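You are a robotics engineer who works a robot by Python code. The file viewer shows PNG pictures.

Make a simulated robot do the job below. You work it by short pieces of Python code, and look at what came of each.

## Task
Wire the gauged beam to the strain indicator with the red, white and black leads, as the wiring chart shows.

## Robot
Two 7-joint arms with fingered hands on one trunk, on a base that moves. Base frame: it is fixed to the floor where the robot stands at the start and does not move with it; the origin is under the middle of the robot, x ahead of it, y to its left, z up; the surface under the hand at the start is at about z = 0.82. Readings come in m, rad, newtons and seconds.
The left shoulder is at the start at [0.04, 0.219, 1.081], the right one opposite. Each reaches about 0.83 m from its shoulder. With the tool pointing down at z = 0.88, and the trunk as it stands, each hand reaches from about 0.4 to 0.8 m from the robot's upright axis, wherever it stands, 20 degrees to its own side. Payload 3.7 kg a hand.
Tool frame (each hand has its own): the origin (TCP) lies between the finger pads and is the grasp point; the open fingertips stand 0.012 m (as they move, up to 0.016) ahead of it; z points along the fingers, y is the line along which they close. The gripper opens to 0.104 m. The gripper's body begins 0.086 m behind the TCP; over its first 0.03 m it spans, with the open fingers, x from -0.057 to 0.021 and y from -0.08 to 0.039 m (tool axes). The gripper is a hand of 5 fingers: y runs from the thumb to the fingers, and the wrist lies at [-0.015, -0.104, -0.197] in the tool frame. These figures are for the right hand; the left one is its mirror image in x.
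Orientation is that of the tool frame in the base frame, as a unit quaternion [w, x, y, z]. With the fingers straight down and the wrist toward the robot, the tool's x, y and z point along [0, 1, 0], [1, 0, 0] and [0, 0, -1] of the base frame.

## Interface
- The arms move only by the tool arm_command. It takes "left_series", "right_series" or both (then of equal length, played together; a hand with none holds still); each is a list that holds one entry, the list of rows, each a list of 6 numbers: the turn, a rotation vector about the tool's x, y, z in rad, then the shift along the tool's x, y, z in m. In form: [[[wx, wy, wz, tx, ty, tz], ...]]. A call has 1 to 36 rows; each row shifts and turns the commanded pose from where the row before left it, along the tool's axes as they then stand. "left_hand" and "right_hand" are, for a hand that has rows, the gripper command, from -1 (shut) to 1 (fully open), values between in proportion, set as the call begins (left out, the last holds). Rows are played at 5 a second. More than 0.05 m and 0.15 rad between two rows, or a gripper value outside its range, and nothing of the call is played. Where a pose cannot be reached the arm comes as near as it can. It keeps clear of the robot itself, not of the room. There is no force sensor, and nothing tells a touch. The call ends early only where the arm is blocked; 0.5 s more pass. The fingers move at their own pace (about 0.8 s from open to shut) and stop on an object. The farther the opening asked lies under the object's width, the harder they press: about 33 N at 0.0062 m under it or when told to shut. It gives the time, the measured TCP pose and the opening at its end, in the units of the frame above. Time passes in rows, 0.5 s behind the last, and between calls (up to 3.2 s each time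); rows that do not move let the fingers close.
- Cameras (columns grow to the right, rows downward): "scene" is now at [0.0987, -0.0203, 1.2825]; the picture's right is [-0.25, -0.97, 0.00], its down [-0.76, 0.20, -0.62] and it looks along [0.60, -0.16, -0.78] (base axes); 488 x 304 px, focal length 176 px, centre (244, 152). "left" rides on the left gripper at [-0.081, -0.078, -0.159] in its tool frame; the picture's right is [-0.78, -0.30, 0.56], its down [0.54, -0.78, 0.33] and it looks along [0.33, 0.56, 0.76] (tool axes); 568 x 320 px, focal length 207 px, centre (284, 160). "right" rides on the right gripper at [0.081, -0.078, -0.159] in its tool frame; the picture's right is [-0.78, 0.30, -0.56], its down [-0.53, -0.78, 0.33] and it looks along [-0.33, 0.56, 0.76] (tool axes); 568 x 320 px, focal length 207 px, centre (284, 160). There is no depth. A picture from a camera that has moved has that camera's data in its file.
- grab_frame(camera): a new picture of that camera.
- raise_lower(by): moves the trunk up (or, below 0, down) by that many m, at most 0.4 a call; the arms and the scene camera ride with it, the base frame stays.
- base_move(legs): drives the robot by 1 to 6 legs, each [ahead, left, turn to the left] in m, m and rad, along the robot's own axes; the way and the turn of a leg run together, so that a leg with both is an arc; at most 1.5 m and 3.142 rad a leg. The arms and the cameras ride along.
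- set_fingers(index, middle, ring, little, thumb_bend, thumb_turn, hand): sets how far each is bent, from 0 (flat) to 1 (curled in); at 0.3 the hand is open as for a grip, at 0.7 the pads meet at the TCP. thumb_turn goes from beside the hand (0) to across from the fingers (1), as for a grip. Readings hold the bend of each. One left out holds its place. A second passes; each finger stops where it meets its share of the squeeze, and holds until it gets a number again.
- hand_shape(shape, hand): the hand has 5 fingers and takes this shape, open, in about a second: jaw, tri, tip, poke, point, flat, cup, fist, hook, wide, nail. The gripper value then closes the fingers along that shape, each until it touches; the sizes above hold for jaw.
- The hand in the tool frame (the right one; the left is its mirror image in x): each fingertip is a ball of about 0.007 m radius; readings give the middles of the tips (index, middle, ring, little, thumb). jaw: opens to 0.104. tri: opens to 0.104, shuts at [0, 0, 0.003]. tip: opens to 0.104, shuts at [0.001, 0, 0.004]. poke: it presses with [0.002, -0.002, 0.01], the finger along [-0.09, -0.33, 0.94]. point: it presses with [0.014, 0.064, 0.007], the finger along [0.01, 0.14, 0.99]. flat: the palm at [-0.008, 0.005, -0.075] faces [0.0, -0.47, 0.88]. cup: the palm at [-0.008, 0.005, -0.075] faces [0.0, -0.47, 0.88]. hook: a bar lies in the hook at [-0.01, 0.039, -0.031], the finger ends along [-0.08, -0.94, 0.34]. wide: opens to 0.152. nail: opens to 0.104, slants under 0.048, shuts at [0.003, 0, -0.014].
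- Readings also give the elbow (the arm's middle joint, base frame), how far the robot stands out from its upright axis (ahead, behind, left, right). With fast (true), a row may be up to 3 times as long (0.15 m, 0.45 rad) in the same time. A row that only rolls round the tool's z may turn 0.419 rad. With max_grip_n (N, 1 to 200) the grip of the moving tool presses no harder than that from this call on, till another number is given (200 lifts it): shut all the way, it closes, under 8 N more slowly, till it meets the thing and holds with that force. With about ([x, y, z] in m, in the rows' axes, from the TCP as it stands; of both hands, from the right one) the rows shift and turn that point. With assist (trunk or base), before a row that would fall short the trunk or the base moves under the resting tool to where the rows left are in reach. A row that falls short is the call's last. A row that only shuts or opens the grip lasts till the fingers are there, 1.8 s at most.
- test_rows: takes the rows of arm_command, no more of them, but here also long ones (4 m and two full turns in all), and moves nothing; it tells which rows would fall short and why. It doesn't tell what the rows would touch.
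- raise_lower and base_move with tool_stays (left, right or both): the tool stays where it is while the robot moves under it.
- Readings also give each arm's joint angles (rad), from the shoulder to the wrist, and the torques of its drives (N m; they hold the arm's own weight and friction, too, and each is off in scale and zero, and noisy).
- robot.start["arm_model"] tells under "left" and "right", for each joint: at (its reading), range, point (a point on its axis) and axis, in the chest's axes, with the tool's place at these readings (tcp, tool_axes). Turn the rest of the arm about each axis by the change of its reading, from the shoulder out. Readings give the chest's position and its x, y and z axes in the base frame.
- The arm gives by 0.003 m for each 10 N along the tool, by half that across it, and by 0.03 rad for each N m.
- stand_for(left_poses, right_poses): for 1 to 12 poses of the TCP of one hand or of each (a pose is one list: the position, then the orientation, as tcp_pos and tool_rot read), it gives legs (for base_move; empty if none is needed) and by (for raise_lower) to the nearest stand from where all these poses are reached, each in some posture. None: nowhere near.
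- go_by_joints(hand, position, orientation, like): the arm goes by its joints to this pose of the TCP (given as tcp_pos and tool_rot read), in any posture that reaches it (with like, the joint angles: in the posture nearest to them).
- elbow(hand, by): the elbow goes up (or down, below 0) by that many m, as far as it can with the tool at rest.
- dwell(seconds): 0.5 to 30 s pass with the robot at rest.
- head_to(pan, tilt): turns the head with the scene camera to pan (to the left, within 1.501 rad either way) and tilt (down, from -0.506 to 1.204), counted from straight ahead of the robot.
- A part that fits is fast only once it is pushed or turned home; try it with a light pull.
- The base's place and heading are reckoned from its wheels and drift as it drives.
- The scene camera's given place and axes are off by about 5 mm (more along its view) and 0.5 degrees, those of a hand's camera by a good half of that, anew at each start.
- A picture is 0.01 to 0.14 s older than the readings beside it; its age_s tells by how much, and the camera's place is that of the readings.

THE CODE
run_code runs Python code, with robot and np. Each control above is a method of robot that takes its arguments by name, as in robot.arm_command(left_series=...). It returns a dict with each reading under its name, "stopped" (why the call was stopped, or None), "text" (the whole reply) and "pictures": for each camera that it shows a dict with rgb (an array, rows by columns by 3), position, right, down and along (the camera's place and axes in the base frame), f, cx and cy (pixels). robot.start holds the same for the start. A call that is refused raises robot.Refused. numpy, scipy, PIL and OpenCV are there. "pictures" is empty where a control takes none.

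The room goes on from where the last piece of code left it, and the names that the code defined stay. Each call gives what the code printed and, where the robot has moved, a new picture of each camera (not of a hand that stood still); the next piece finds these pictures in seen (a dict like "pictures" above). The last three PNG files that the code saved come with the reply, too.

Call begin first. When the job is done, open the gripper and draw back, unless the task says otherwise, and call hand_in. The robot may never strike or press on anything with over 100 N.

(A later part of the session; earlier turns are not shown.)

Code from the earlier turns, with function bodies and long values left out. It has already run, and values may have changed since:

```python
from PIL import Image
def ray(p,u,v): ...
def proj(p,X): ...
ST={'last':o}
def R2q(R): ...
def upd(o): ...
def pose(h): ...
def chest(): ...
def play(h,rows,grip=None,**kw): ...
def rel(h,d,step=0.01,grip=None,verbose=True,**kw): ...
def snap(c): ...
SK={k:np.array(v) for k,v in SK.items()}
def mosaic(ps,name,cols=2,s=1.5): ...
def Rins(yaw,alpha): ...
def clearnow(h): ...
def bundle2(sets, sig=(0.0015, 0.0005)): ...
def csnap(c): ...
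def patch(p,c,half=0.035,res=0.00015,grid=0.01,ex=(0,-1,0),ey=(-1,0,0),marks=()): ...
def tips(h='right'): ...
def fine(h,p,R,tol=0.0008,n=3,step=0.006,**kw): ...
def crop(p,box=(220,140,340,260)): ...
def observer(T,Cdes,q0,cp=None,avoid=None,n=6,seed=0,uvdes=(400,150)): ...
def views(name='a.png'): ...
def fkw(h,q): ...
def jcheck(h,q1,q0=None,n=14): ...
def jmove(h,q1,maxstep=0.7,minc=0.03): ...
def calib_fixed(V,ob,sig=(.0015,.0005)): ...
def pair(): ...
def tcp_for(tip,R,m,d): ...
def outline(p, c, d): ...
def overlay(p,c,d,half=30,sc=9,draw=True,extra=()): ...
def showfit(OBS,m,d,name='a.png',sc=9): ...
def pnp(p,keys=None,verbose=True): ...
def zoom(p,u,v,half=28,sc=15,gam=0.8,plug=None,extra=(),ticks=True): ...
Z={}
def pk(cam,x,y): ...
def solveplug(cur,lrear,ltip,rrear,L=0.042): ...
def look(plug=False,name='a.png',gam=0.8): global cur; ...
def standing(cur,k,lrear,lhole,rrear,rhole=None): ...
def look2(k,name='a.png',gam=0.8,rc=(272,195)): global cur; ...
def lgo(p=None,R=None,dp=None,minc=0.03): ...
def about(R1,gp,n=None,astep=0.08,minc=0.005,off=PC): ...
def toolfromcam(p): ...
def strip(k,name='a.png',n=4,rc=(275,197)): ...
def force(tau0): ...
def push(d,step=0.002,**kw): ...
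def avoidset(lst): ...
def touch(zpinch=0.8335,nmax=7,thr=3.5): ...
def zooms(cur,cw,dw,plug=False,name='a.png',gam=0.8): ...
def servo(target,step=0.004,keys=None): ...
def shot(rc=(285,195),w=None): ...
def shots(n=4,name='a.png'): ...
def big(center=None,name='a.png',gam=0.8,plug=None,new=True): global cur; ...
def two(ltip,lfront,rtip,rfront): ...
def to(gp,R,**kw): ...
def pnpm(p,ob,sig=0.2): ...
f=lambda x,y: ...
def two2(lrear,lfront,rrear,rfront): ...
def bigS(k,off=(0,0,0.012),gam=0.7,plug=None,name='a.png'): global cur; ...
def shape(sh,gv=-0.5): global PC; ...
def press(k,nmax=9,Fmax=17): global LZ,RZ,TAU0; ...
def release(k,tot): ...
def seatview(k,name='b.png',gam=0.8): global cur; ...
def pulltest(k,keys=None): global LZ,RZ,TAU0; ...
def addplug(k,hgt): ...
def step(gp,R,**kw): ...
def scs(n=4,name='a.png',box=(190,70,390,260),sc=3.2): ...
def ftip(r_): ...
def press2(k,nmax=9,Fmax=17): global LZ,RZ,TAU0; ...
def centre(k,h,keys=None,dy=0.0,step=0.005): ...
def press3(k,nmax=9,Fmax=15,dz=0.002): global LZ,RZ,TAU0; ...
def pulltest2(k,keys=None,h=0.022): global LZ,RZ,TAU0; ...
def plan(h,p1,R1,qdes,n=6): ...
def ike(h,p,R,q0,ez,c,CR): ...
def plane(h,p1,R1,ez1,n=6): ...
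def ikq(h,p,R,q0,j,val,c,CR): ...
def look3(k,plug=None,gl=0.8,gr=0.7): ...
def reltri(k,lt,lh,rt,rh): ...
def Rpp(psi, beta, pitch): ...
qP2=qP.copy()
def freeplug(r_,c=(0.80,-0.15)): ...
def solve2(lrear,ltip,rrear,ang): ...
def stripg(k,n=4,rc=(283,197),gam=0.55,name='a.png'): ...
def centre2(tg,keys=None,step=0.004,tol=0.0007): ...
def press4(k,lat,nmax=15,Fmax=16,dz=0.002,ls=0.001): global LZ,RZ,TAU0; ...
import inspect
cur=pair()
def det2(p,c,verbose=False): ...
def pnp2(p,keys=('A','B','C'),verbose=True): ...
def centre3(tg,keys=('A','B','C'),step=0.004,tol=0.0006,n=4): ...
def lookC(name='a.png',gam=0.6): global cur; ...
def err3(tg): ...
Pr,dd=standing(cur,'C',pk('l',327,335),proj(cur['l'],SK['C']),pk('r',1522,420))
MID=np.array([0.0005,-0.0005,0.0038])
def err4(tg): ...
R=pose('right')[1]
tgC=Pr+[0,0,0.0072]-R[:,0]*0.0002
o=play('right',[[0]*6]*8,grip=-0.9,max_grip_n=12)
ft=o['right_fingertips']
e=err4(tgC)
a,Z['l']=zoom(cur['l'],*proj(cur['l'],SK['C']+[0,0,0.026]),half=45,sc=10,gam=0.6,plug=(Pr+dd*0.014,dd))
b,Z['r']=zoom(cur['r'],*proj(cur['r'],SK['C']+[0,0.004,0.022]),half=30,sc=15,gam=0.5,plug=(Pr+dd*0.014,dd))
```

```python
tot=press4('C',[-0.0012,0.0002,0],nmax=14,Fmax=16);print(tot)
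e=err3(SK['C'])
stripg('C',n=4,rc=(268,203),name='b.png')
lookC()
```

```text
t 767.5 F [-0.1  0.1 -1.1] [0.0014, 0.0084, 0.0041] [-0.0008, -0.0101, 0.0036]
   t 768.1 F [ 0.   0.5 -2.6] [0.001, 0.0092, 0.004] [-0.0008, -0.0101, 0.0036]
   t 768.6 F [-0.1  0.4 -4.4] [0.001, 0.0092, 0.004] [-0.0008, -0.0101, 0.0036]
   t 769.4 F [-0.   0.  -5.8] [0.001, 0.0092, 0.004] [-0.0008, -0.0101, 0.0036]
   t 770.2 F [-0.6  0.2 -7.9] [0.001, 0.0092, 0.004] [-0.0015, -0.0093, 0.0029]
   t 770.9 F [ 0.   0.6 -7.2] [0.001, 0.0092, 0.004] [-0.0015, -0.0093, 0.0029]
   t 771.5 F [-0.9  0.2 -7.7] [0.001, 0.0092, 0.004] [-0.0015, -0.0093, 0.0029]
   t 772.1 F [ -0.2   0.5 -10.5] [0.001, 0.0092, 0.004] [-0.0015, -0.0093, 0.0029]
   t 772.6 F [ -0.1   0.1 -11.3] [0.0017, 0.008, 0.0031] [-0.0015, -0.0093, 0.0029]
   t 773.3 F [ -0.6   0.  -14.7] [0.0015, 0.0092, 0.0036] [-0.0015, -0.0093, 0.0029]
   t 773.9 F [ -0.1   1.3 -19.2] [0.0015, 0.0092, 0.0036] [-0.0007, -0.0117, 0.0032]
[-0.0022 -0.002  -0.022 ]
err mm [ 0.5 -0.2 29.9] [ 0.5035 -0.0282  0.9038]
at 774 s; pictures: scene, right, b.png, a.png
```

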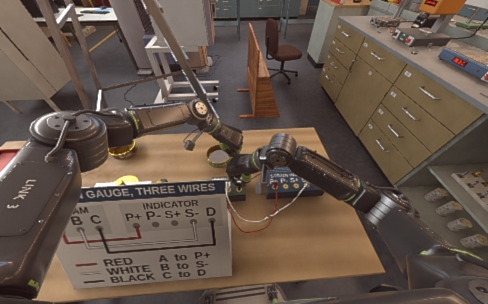

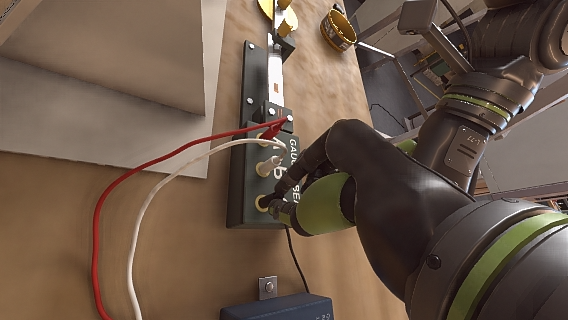

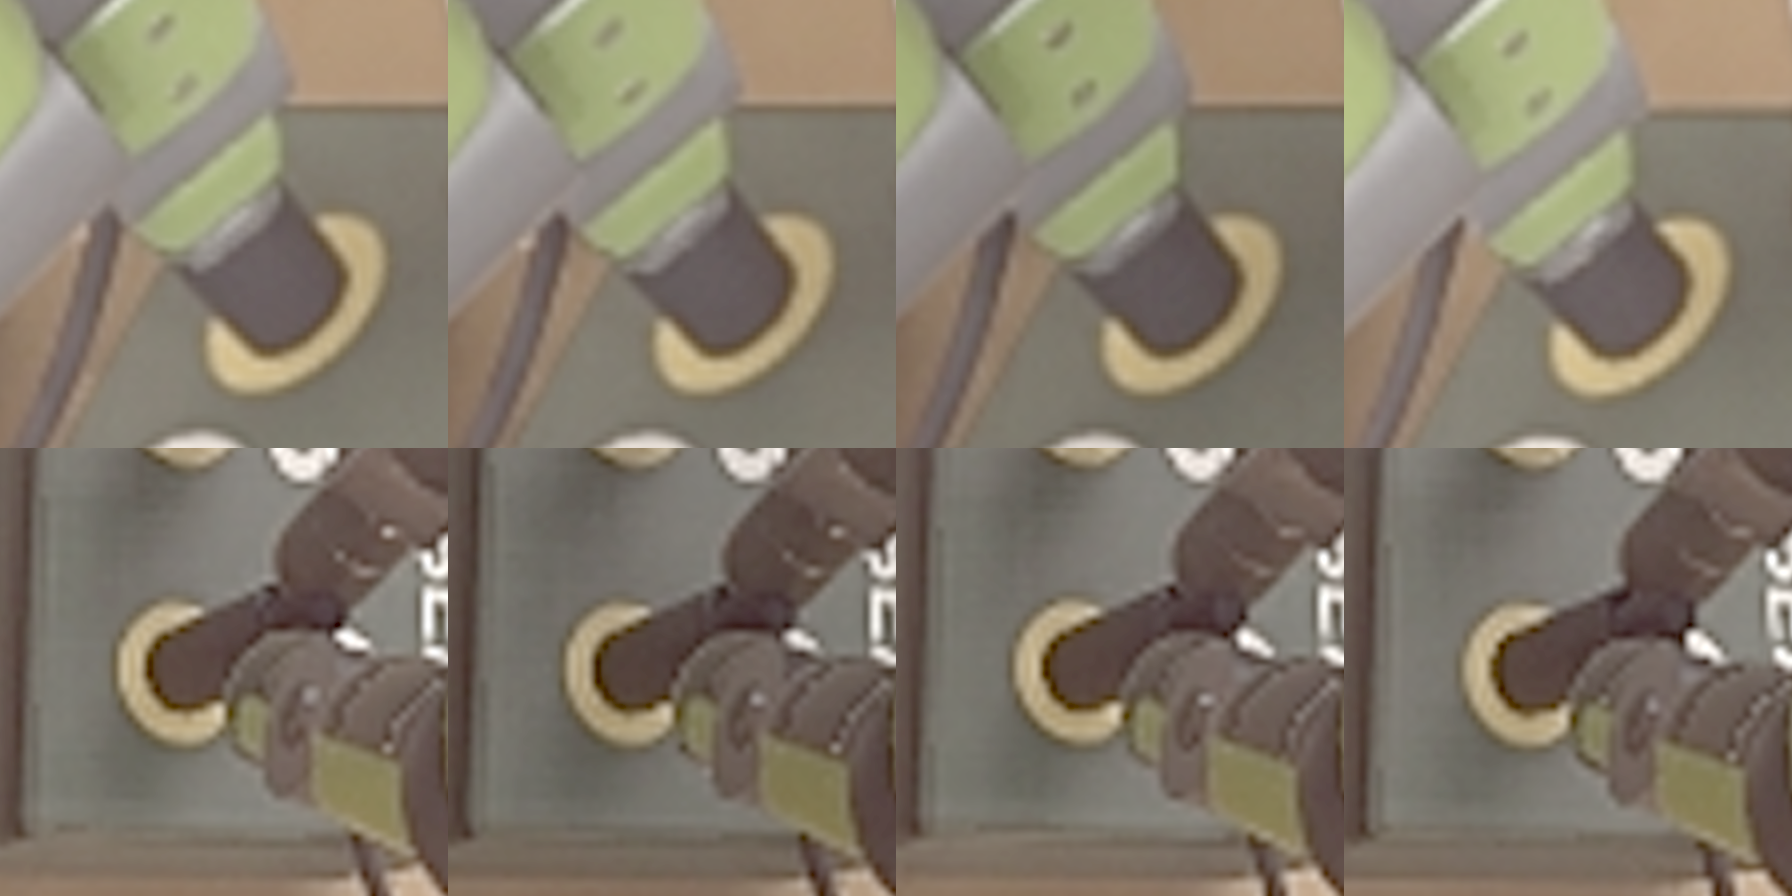

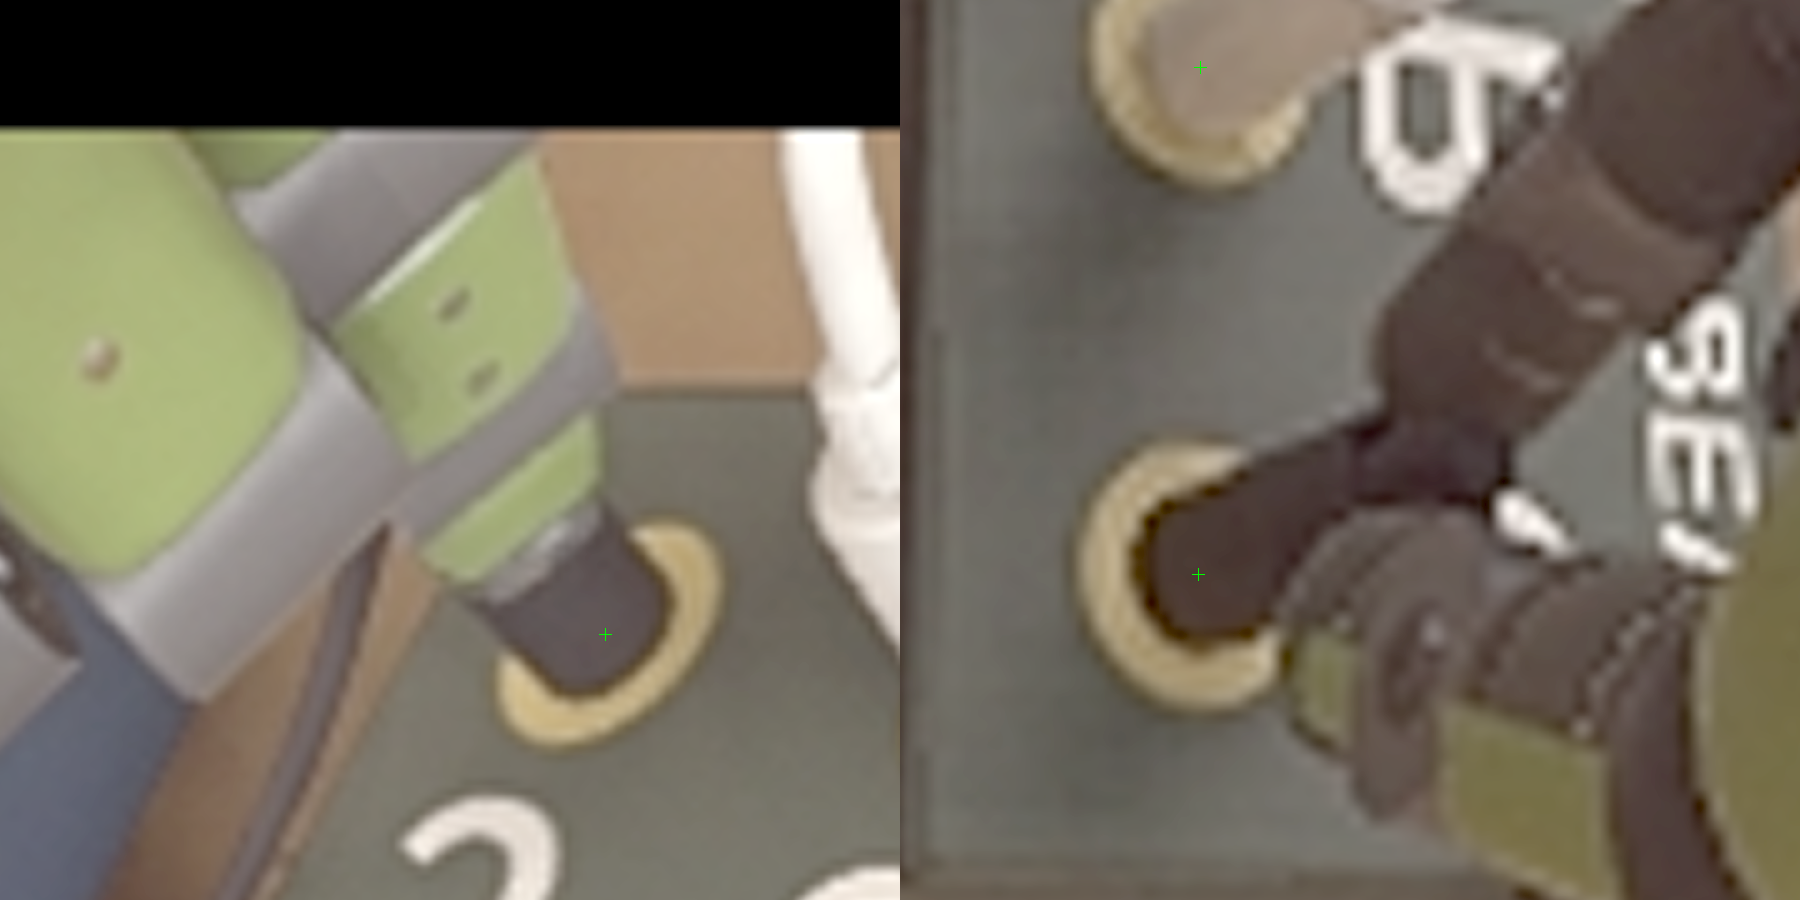

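```python
rel('right',[0,0,0.011],step=0.004)
o=play('right',[[0]*6]*4,grip=-0.55)
tg=SK['C']+[0,0,0.022]
e=err4(tg);rel('right',-e,step=0.003,verbose=False);e=err4(tg)
for i in range(3):
    if np.linalg.norm(e[:2])<0.0007 and abs(e[2])<0.0015: break
    rel('right',-e*0.6,step=0.001,verbose=False);e=err4(tg)
o=play('right',[[0]*6]*12,grip=-1,max_grip_n=4);TAU0=np.array(o['right_joint torques'])
print(o['right_fingertips'][0],o['right_fingertips'][4])
LZ=[csnap('left')];RZ=[csnap('right')]
push([0,0,0.002],verbose=False);push([0,0,0.002],verbose=False)
rel('right',[0,0,-0.004],step=0.004,verbose=False);play('right',[[0]*6]*3,grip=-0.55)
rel('right',[0,0,0.045],step=0.006,verbose=False);LZ.append(csnap('left'));RZ.append(csnap('right'))
stripg('C',n=4,rc=(265,203),name='b.png')
lookC()
a,Z['l']=zoom(cur['l'],*proj(cur['l'],SK['C']+[0,0,0.018]),half=30,sc=15,gam=0.55,plug=(SK['C']+[0,0,.014],np.array([0,0,-1.])))
b,Z['r']=zoom(cur['r'],*proj(cur['r'],SK['C']+[0,0.002,0.014]),half=30,sc=15,gam=0.5,plug=(SK['C']+[0,0,.014],np.array([0,0,-1.])))
Image.fromarray(np.hstack([a,b])).save('a.png')
```

```text
right at [ 0.5038 -0.0285  0.9063] moved mm [ 0.3 -0.3  2.5] w 0.0022
err mm [-0.6 -0.3  7.4] tool [ 0.4 -0.5 -7.4]
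err mm [ 1.  -0.8  0.2] tool [-1.3 -0.3 -0.2]
err mm [ 0.9 -0.9  0.2] tool [-1.2 -0.4 -0.2]
err mm [ 0.1 -0.4  0.5] tool [-0.3 -0.3 -0.5]
[0.0012, 0.0111, 0.0049] [-0.0002, -0.0111, 0.0033]
   t 781.7 F [-0.9  1.3  1.5] [0.0012, 0.0111, 0.0051] [-0.0014, -0.0108, 0.0024]
   t 782.2 F [-1.   0.5  6.8] [0.0012, 0.0111, 0.0051] [-0.0014, -0.0108, 0.0024]
at 786 s; pictures: scene, right, b.png, a.png
```

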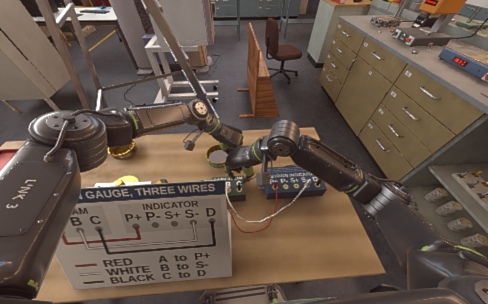

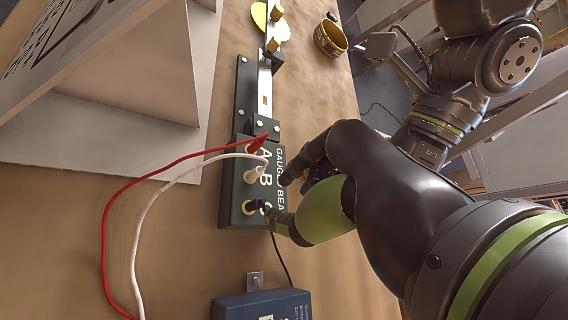

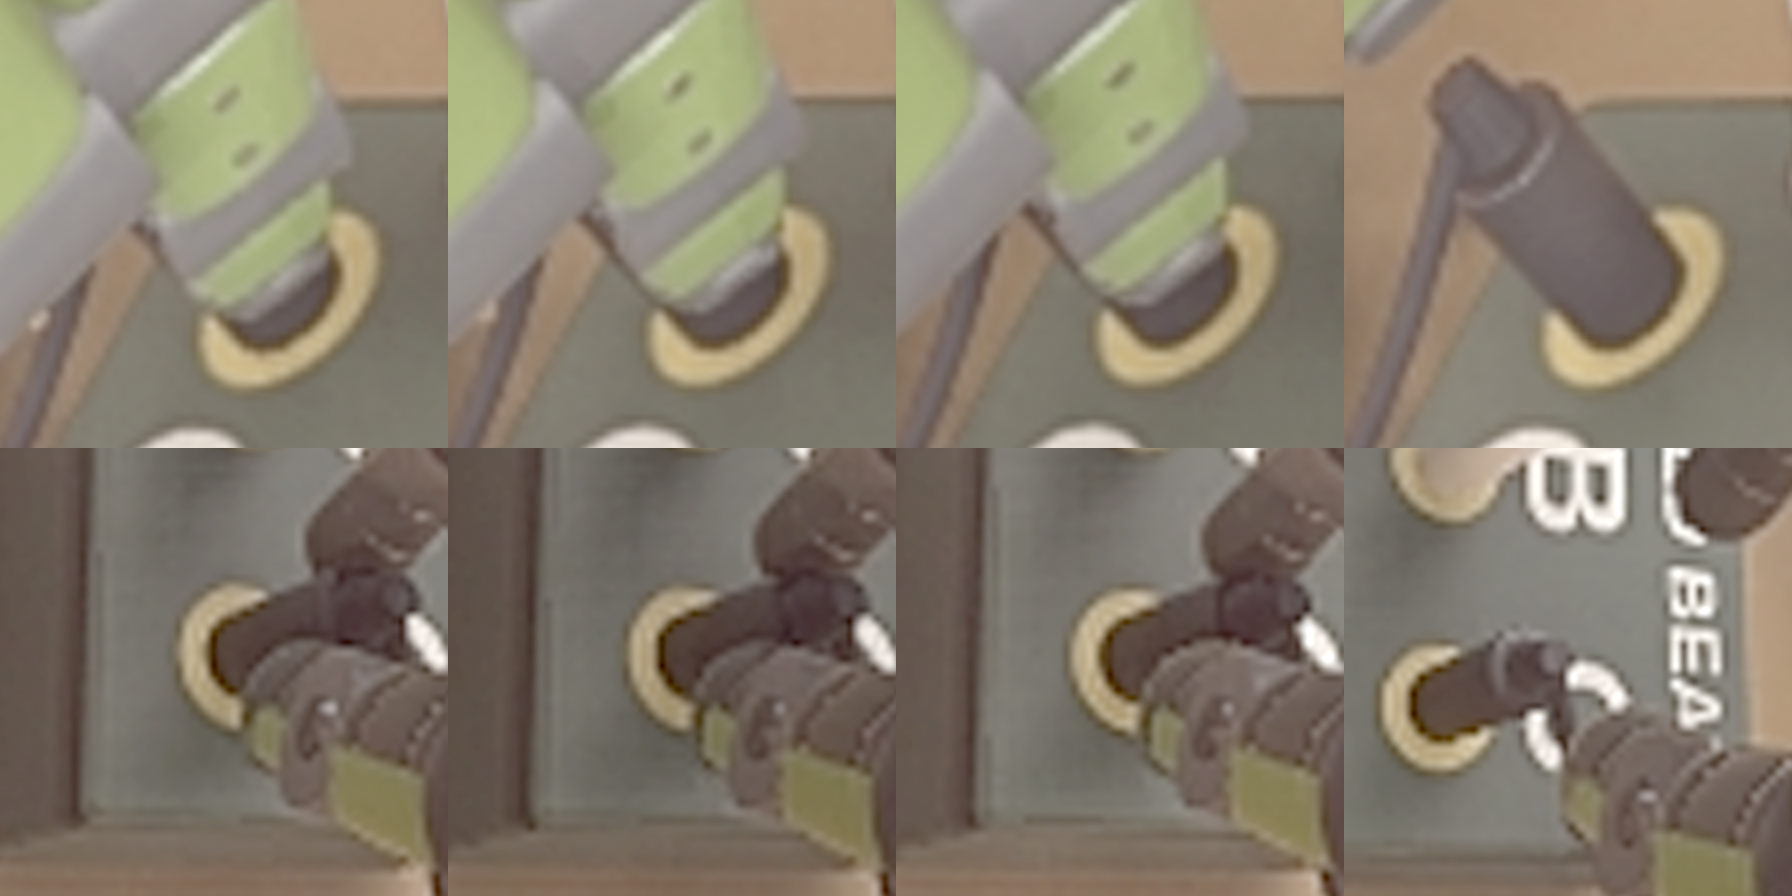

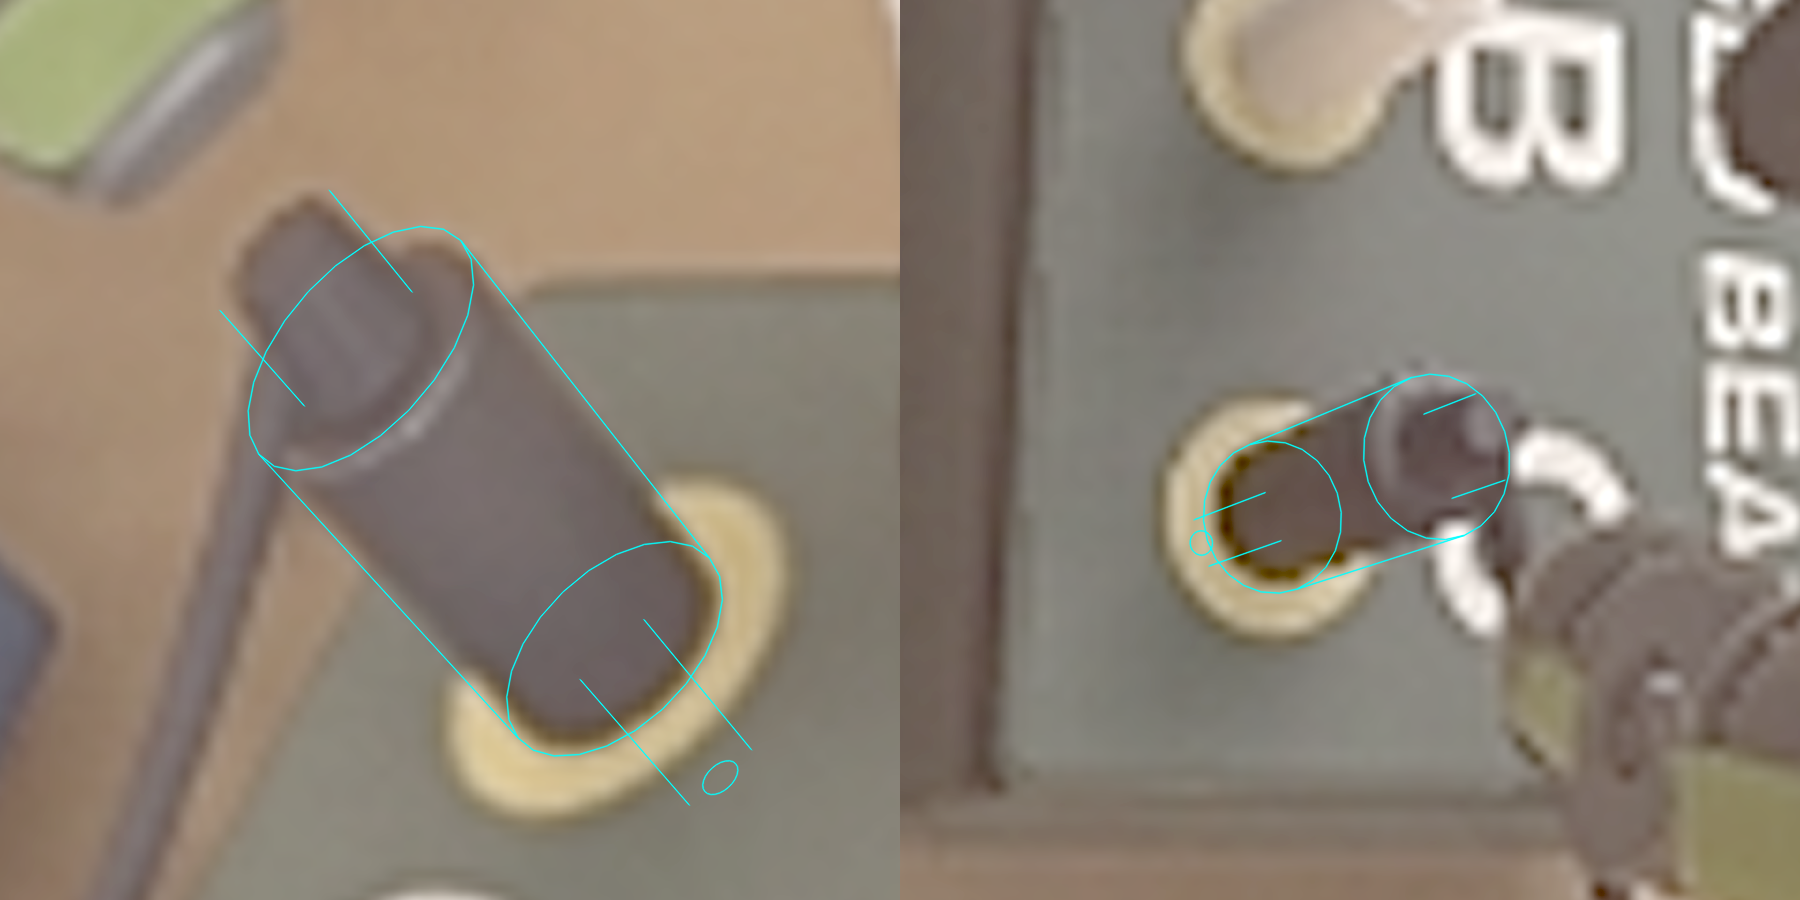

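```python
addplug('C',0.04)
cl=pnp2(csnap('left'),verbose=False)
ok=to([0.505,-0.04,0.99],Rins(65,0),step=0.012);print(ok)
ok=to([0.53,-0.20,0.985],Rins(60,0),step=0.025);print(ok)
r_=pnp(csnap('right'));r_=pnp2(r_,('P+','S-','D'))
up=np.array([0,0,-1.])
ims=[zoom(cl,*proj(cl,SK[k]+[0,0,0.014]),half=40,sc=7,gam=0.65,plug=(SK[k]+[0,0,.014],up))[0] for k in 'ABC']
ims+=[zoom(r_,*proj(r_,SK[k]+[0,0,0.012]),half=20,sc=14,gam=0.65,plug=(SK[k]+[0,0,.014],up))[0] for k in ('P+','S-','D')]
mosaic(ims,'a.png',3,1)
```

```text
right at [ 0.5054 -0.0423  0.9939] err mm [-0.1 -2.1  0.4] ang 0.0054 w 0.0232 q [0.876, 0.546, -0.805, 2.082, 1.136, -1.475, 0.042]
True
right at [ 0.5288 -0.1982  0.9894] err mm [-1.6  2.1  0.9] ang 0.0087 w 0.0232 q [0.71, 0.942, -0.56, 2.026, 1.401, -1.351, -0.262]
True
pnp ['P-', 'S+'] [-1.1 -0.3 -0.5 -0.   0.5 -0.2]
36 [-0.17  0.11] 0.14
27 [-0.04  0.11] 0.09
pnp2 ['S-', 'D'] [-0.2  0.2  0.1  0.1  0.  -0. ]
at 790 s; pictures: scene, right, a.png
```

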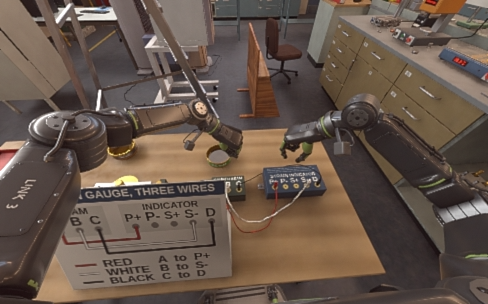

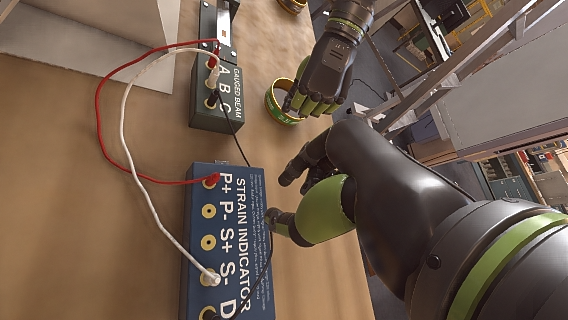

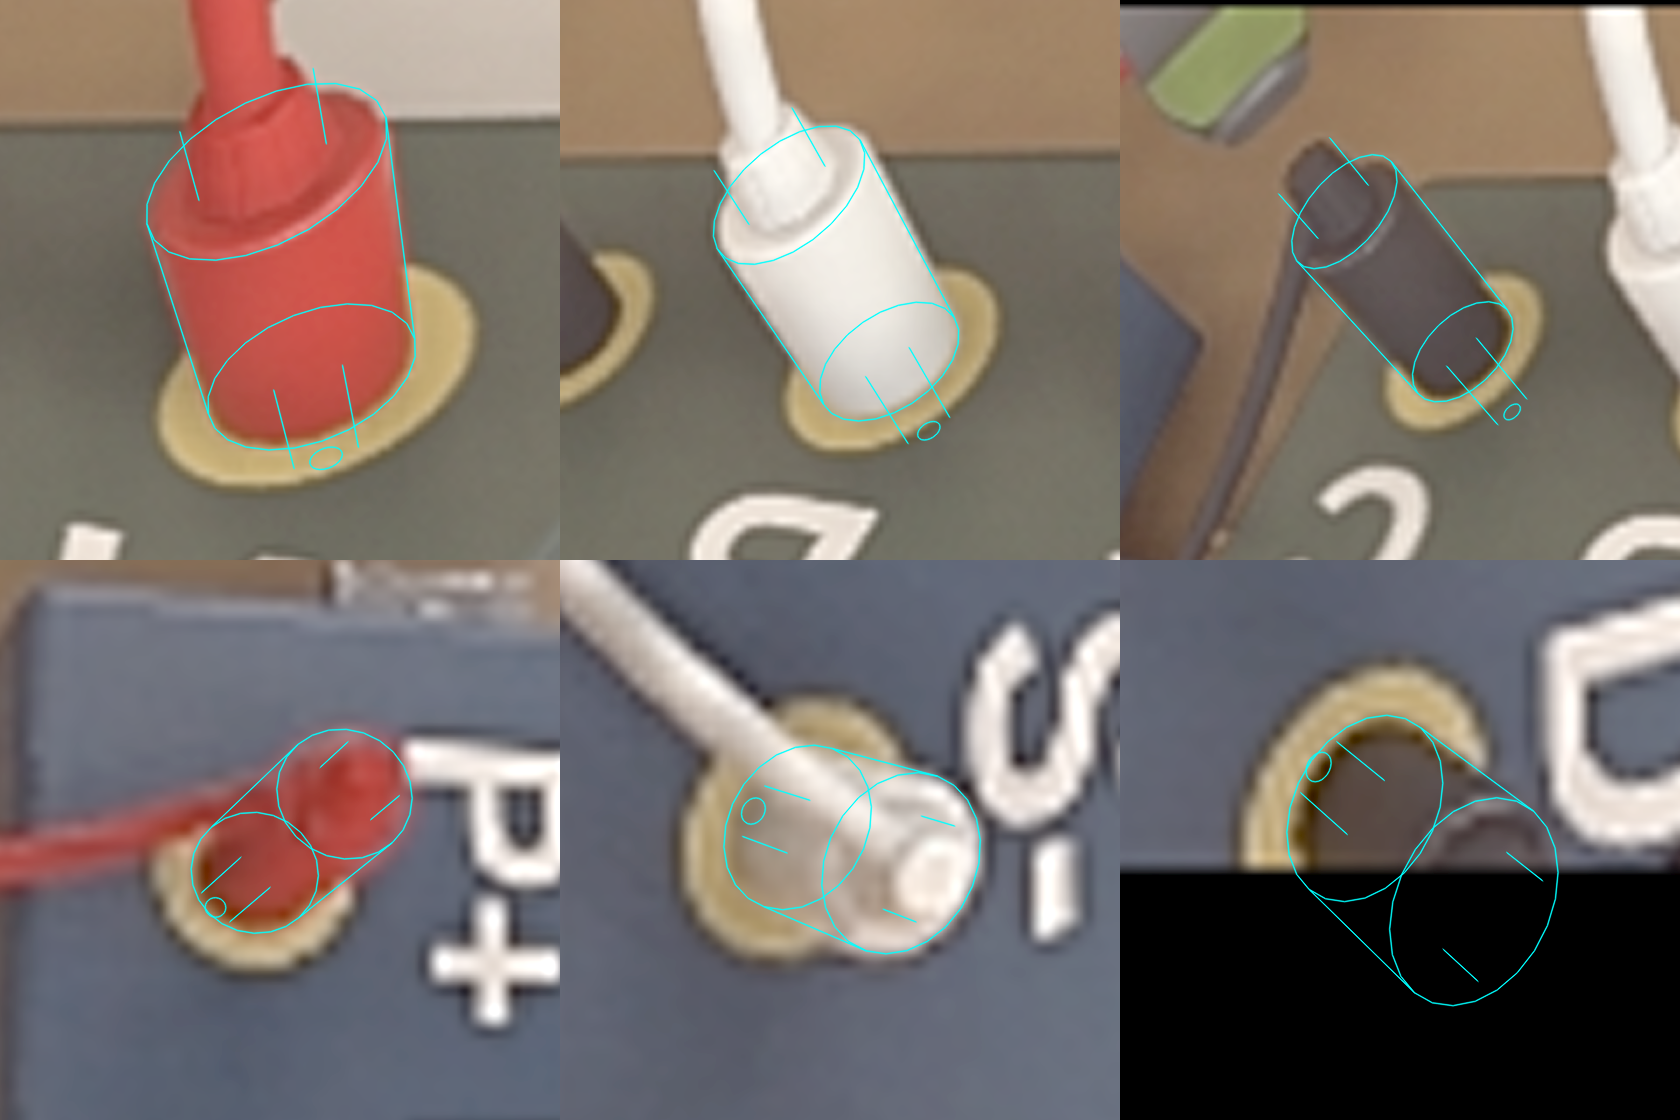

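```python
ok=to([0.56,-0.36,0.99],Rins(55,0),step=0.025);print(ok)
r_=pnp(csnap('right'));r_=pnp2(r_,('P+','S-','D'))
l_=pnp(csnap('left'))
ims=[zoom(r_,*proj(r_,SK[k]+[0,0,0.014]),half=20,sc=14,gam=0.65,plug=(SK[k]+[0,0,.014],up))[0] for k in ('P+','S-','D')]
ims+=[zoom(l_,*proj(l_,SK[k]+[0,0,0.014]),half=20,sc=14,gam=0.65,plug=(SK[k]+[0,0,.014],up))[0] for k in ('P+','S-','D')]
mosaic(ims,'a.png',3,1)
```

```text
right at [ 0.5619 -0.3631  0.9912] err mm [ 1.5 -2.8 -2.3] ang 0.0081 w 0.0232 q [0.632, 1.141, -0.396, 1.653, 1.653, -1.365, -0.702]
True
pnp ['P-', 'S+'] [-2.1 -0.4 -1.  -0.2  0.9  0. ]
47 [-0.02  0.07] 0.15
42 [-0.02  0.24] 0.09
pnp2 ['S-', 'D'] [-0.1  0.  -0.1  0.   0.1 -0.1]
pnp ['S+'] [-0.3 -0.1 -0.1 -0.   0.1  0.1]
at 792 s; pictures: scene, right, a.png
```

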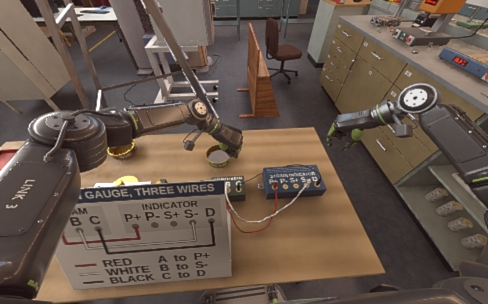

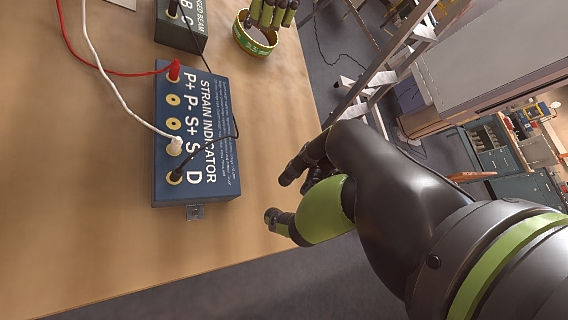

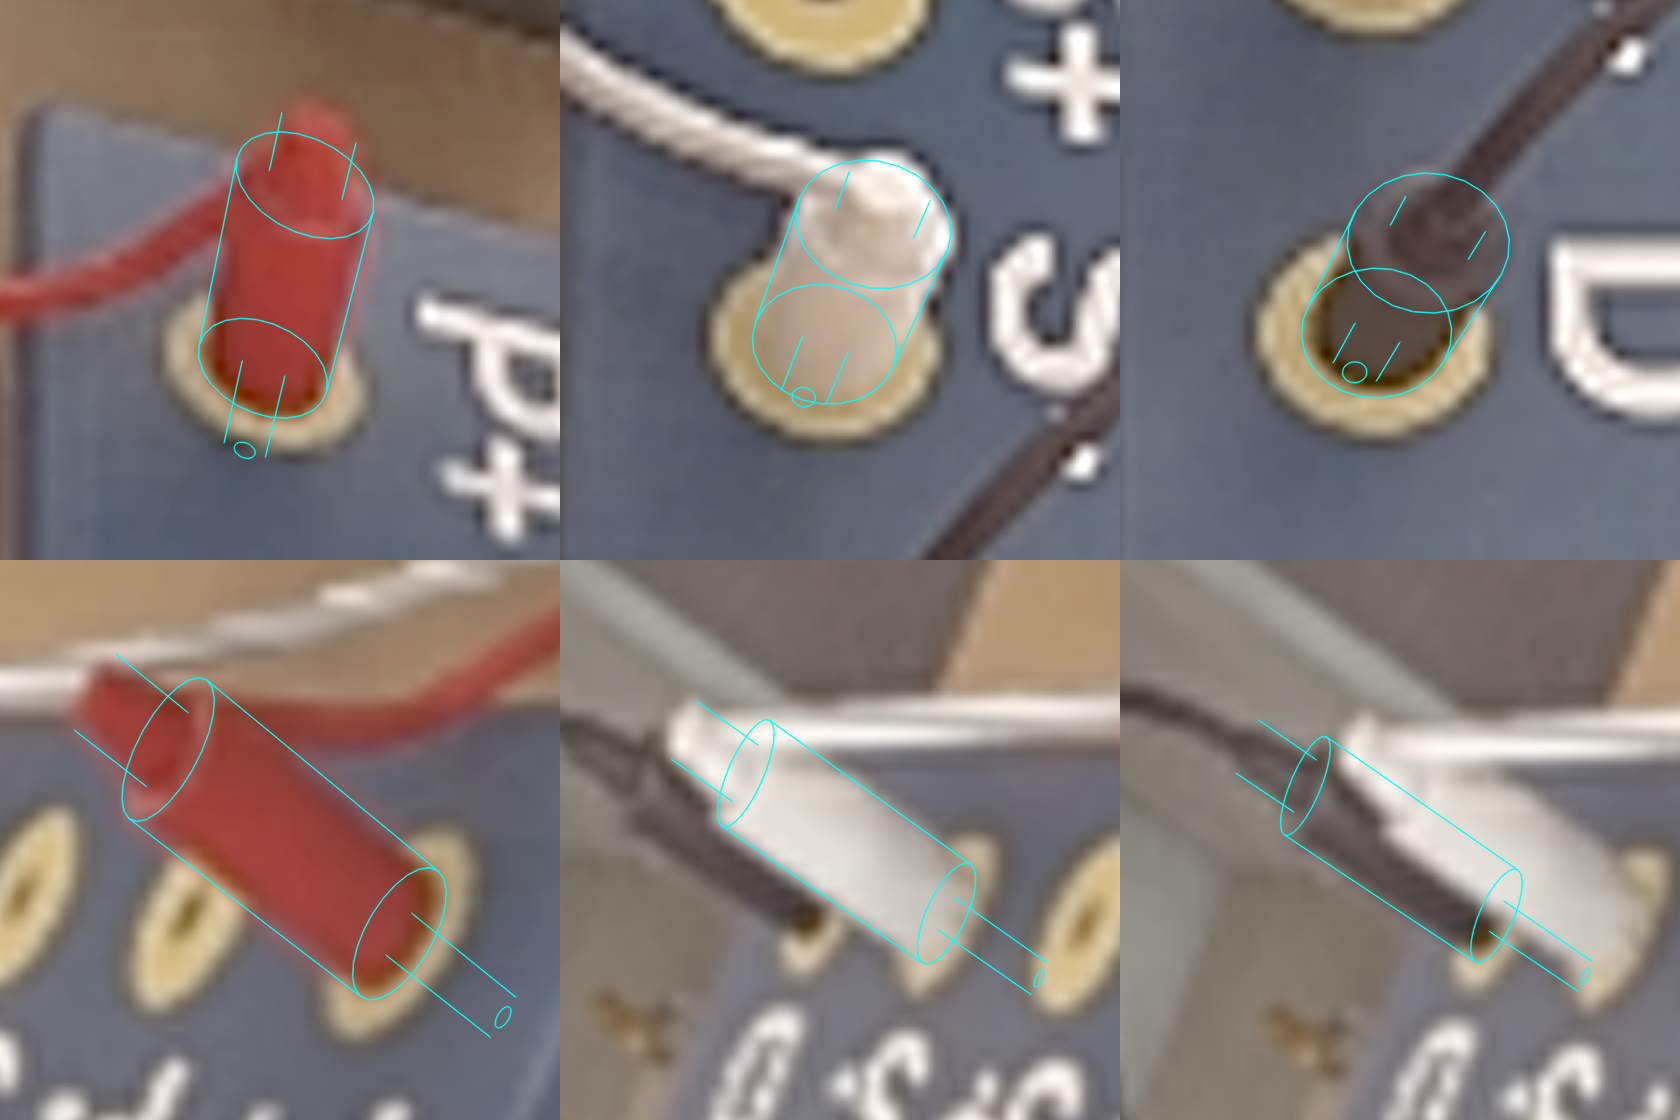

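```python
ok=to([0.50,-0.38,1.08],Rins(50,0),step=0.025);print(ok)
upd(robot.hand_shape(shape='jaw',hand='right'));play('right',[[0]*6]*3,grip=1)
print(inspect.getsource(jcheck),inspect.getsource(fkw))
ql=np.array(ST['last']['left_joint angles']);print(ql,qP2,chest()[0],clearnow('left'))
```

```text
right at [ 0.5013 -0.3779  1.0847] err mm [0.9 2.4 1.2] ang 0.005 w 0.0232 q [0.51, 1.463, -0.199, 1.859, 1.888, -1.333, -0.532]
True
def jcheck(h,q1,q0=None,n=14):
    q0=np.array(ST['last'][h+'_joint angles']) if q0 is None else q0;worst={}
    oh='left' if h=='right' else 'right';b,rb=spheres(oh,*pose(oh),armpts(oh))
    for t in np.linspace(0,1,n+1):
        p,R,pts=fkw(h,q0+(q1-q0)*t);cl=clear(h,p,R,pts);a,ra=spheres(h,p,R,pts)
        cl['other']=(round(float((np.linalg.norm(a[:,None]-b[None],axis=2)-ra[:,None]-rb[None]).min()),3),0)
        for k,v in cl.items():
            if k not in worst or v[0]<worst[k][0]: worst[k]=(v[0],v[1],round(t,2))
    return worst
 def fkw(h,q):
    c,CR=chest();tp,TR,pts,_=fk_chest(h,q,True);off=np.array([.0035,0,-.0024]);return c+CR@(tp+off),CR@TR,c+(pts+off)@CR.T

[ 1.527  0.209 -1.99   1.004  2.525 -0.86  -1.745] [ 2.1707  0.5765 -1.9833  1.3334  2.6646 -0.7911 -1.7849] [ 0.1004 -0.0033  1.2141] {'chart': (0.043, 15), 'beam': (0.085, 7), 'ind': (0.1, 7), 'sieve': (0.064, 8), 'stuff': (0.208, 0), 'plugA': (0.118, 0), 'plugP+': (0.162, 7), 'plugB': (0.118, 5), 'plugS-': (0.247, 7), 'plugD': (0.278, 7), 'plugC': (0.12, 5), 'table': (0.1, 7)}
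at 795 s; pictures: scene, right
```

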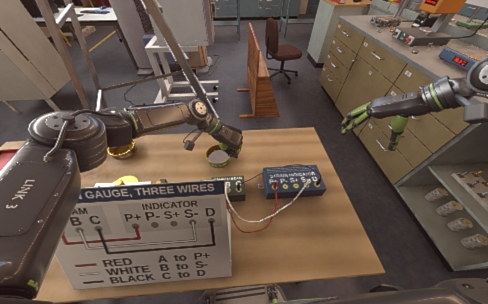

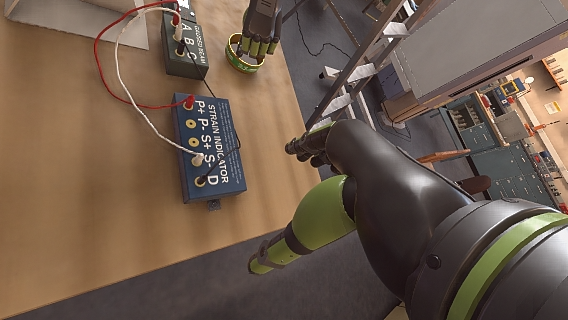

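```python
w=jcheck('left',qP2);print(w)
if min(v[0] for v in w.values())>0.035:
    for f in (0.25,0.6,1.0):
        q=ql+(qP2-ql)*f;p,R,_=fkw('left',q)
        o=upd(robot.go_by_joints(hand='left',position=[float(x) for x in p],orientation=[float(x) for x in R2q(R)],like=[float(x) for x in q]))
        print(o.get('stopped'),pose('left')[0],chest()[0],clearnow('left')['chart'])
        if o.get('stopped'): break
    upd(robot.hand_shape(shape='jaw',hand='left'));o=play('left',[[0]*6]*3,grip=1)
    print(o['left_grip_width'],o['right_grip_width'])
    upd(robot.dwell(seconds=3))
s1=snap('scene');s0=robot.start['pictures']['scene']
Image.fromarray(np.hstack([s0['rgb'],s1['rgb']])).resize((1952,608),Image.LANCZOS).save('a.png')
Image.fromarray(csnap('right')['rgb'][:240,60:330]).resize((1080,960),Image.LANCZOS).save('b.png')
```

```text
{'chart': (0.043, 15, np.float64(0.0)), 'beam': (0.085, 7, np.float64(0.0)), 'ind': (0.099, 7, np.float64(0.0)), 'sieve': (0.063, 8, np.float64(0.0)), 'stuff': (0.208, 0, np.float64(0.0)), 'plugA': (0.117, 0, np.float64(0.0)), 'plugP+': (0.162, 7, np.float64(0.0)), 'plugB': (0.119, 5, np.float64(0.0)), 'plugS-': (0.247, 7, np.float64(0.0)), 'plugD': (0.278, 7, np.float64(0.0)), 'plugC': (0.12, 5, np.float64(0.0)), 'table': (0.099, 7, np.float64(0.0)), 'other': (0.318, 0, np.float64(0.0))}
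None [ 0.6891 -0.0022  0.9782] [ 0.0994 -0.0026  1.2118] (0.07, 15)
None [0.713  0.0299 1.1013] [ 0.099  -0.0015  1.213 ] (0.127, 15)
None [0.6988 0.0628 1.2424] [ 0.0988 -0.0012  1.2133] (0.183, 14)
0.1029 0.103
at 804 s; pictures: scene, left, a.png, b.png
```

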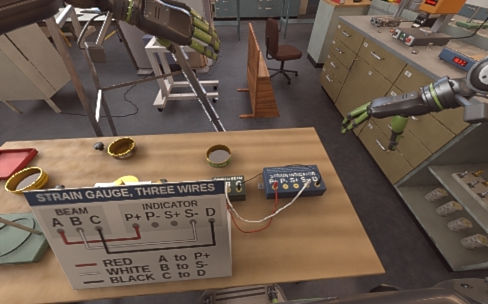

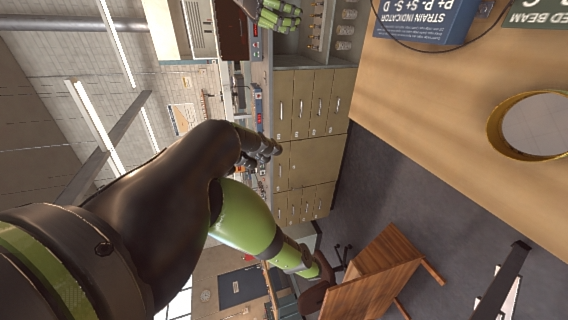

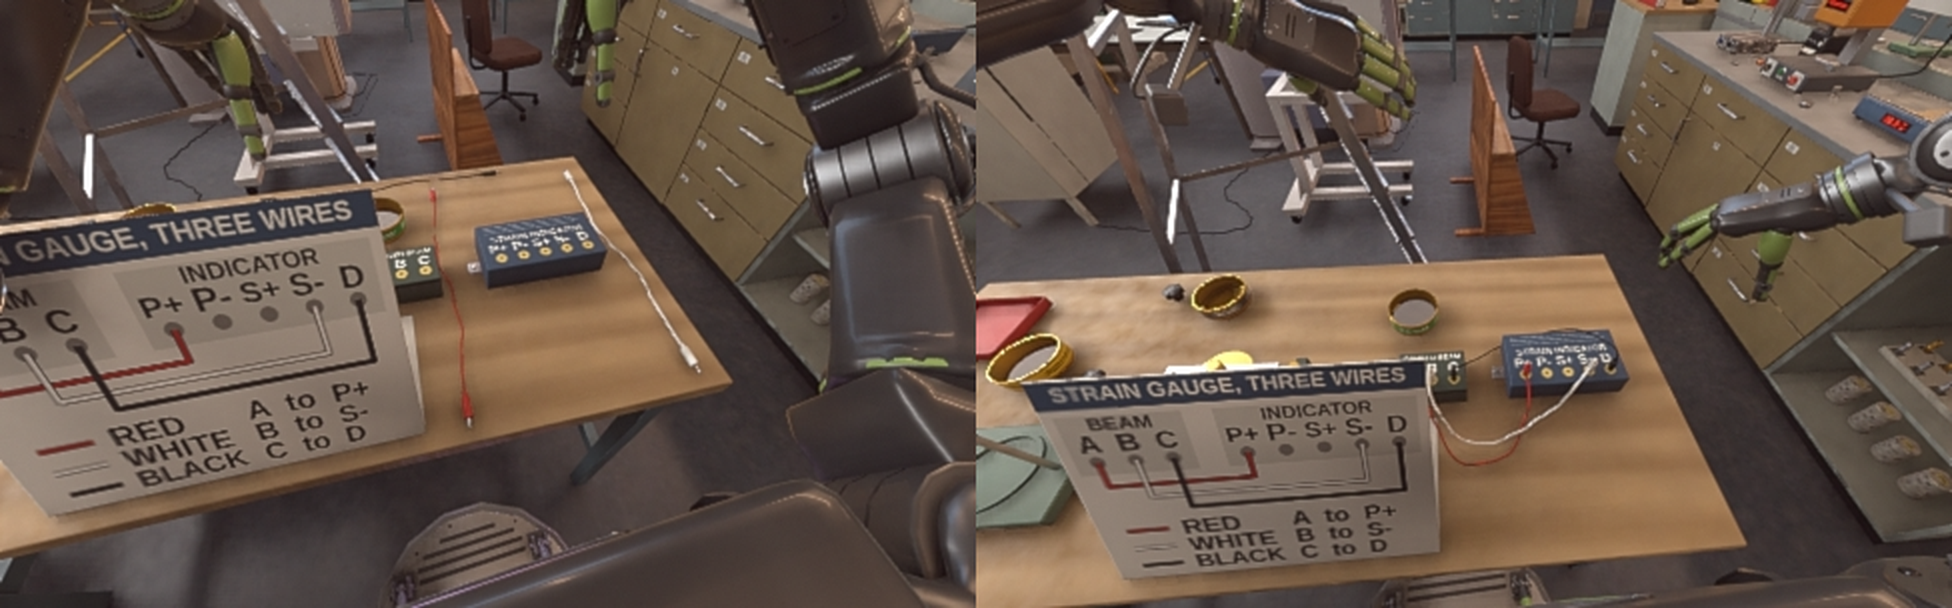

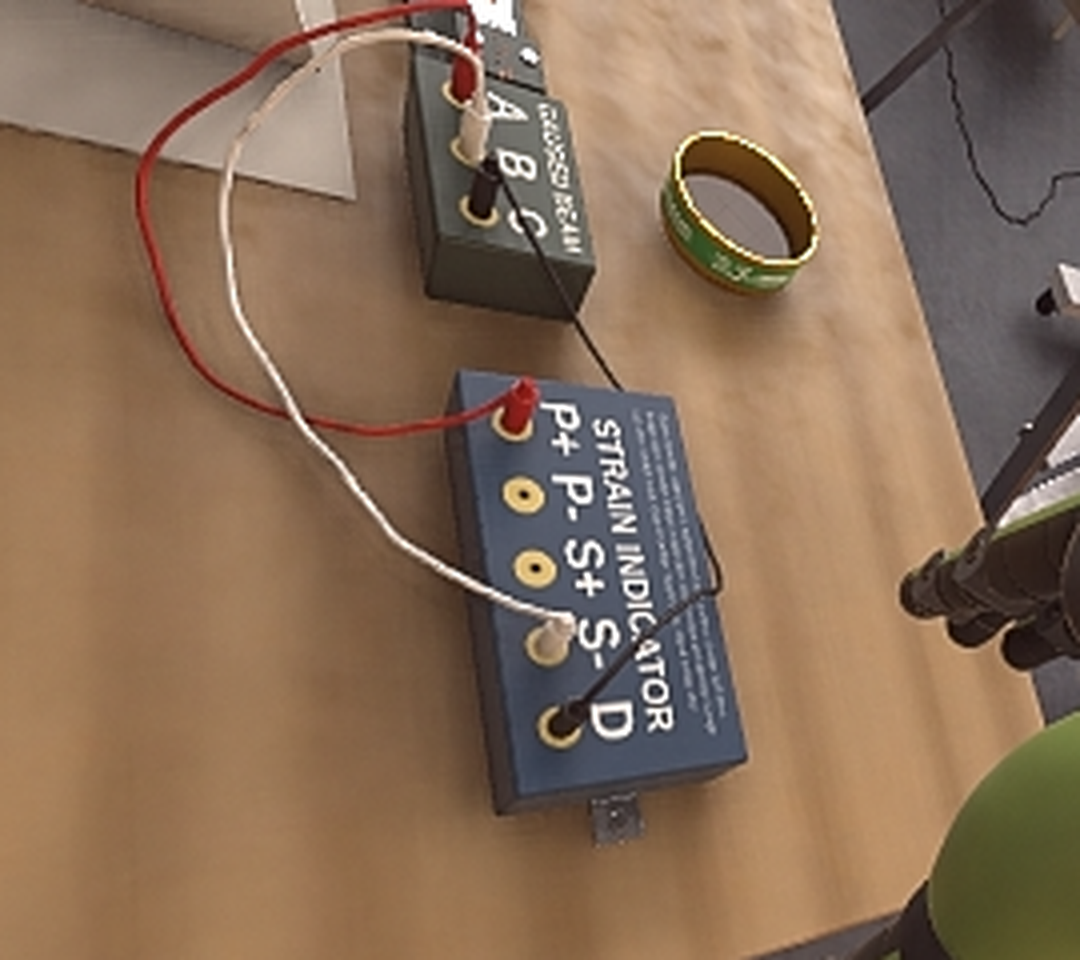

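```python
def onz(p,u,v,z):
    o,d=ray(p,u,v);return o+d*(z-o[2])/d[2]
for n,a,b,z in [('chart front right foot',(425,432),(465,551),0.82),('chart front left foot',(52,515),(151,578),0.82),('sieve right rim',(404,207),(463,302),0.85)]:
    A=onz(s0,a[0]/2,a[1]/2,z);B=onz(s1,b[0]/2,b[1]/2,z);print(n,np.round(A,3),np.round(B,3),round(float(np.linalg.norm(A-B)),3))
```

```text
chart front right foot [0.268 0.021 0.82 ] [0.267 0.016 0.82 ] 0.005
chart front left foot [0.281 0.445 0.82 ] [0.28  0.439 0.82 ] 0.006
sieve right rim [ 0.715 -0.005  0.85 ] [ 0.706 -0.007  0.85 ] 0.009
at 804 s; pictures: none, as the robot has not moved
```

Request:
hand_in()

```text
Handed in.
```

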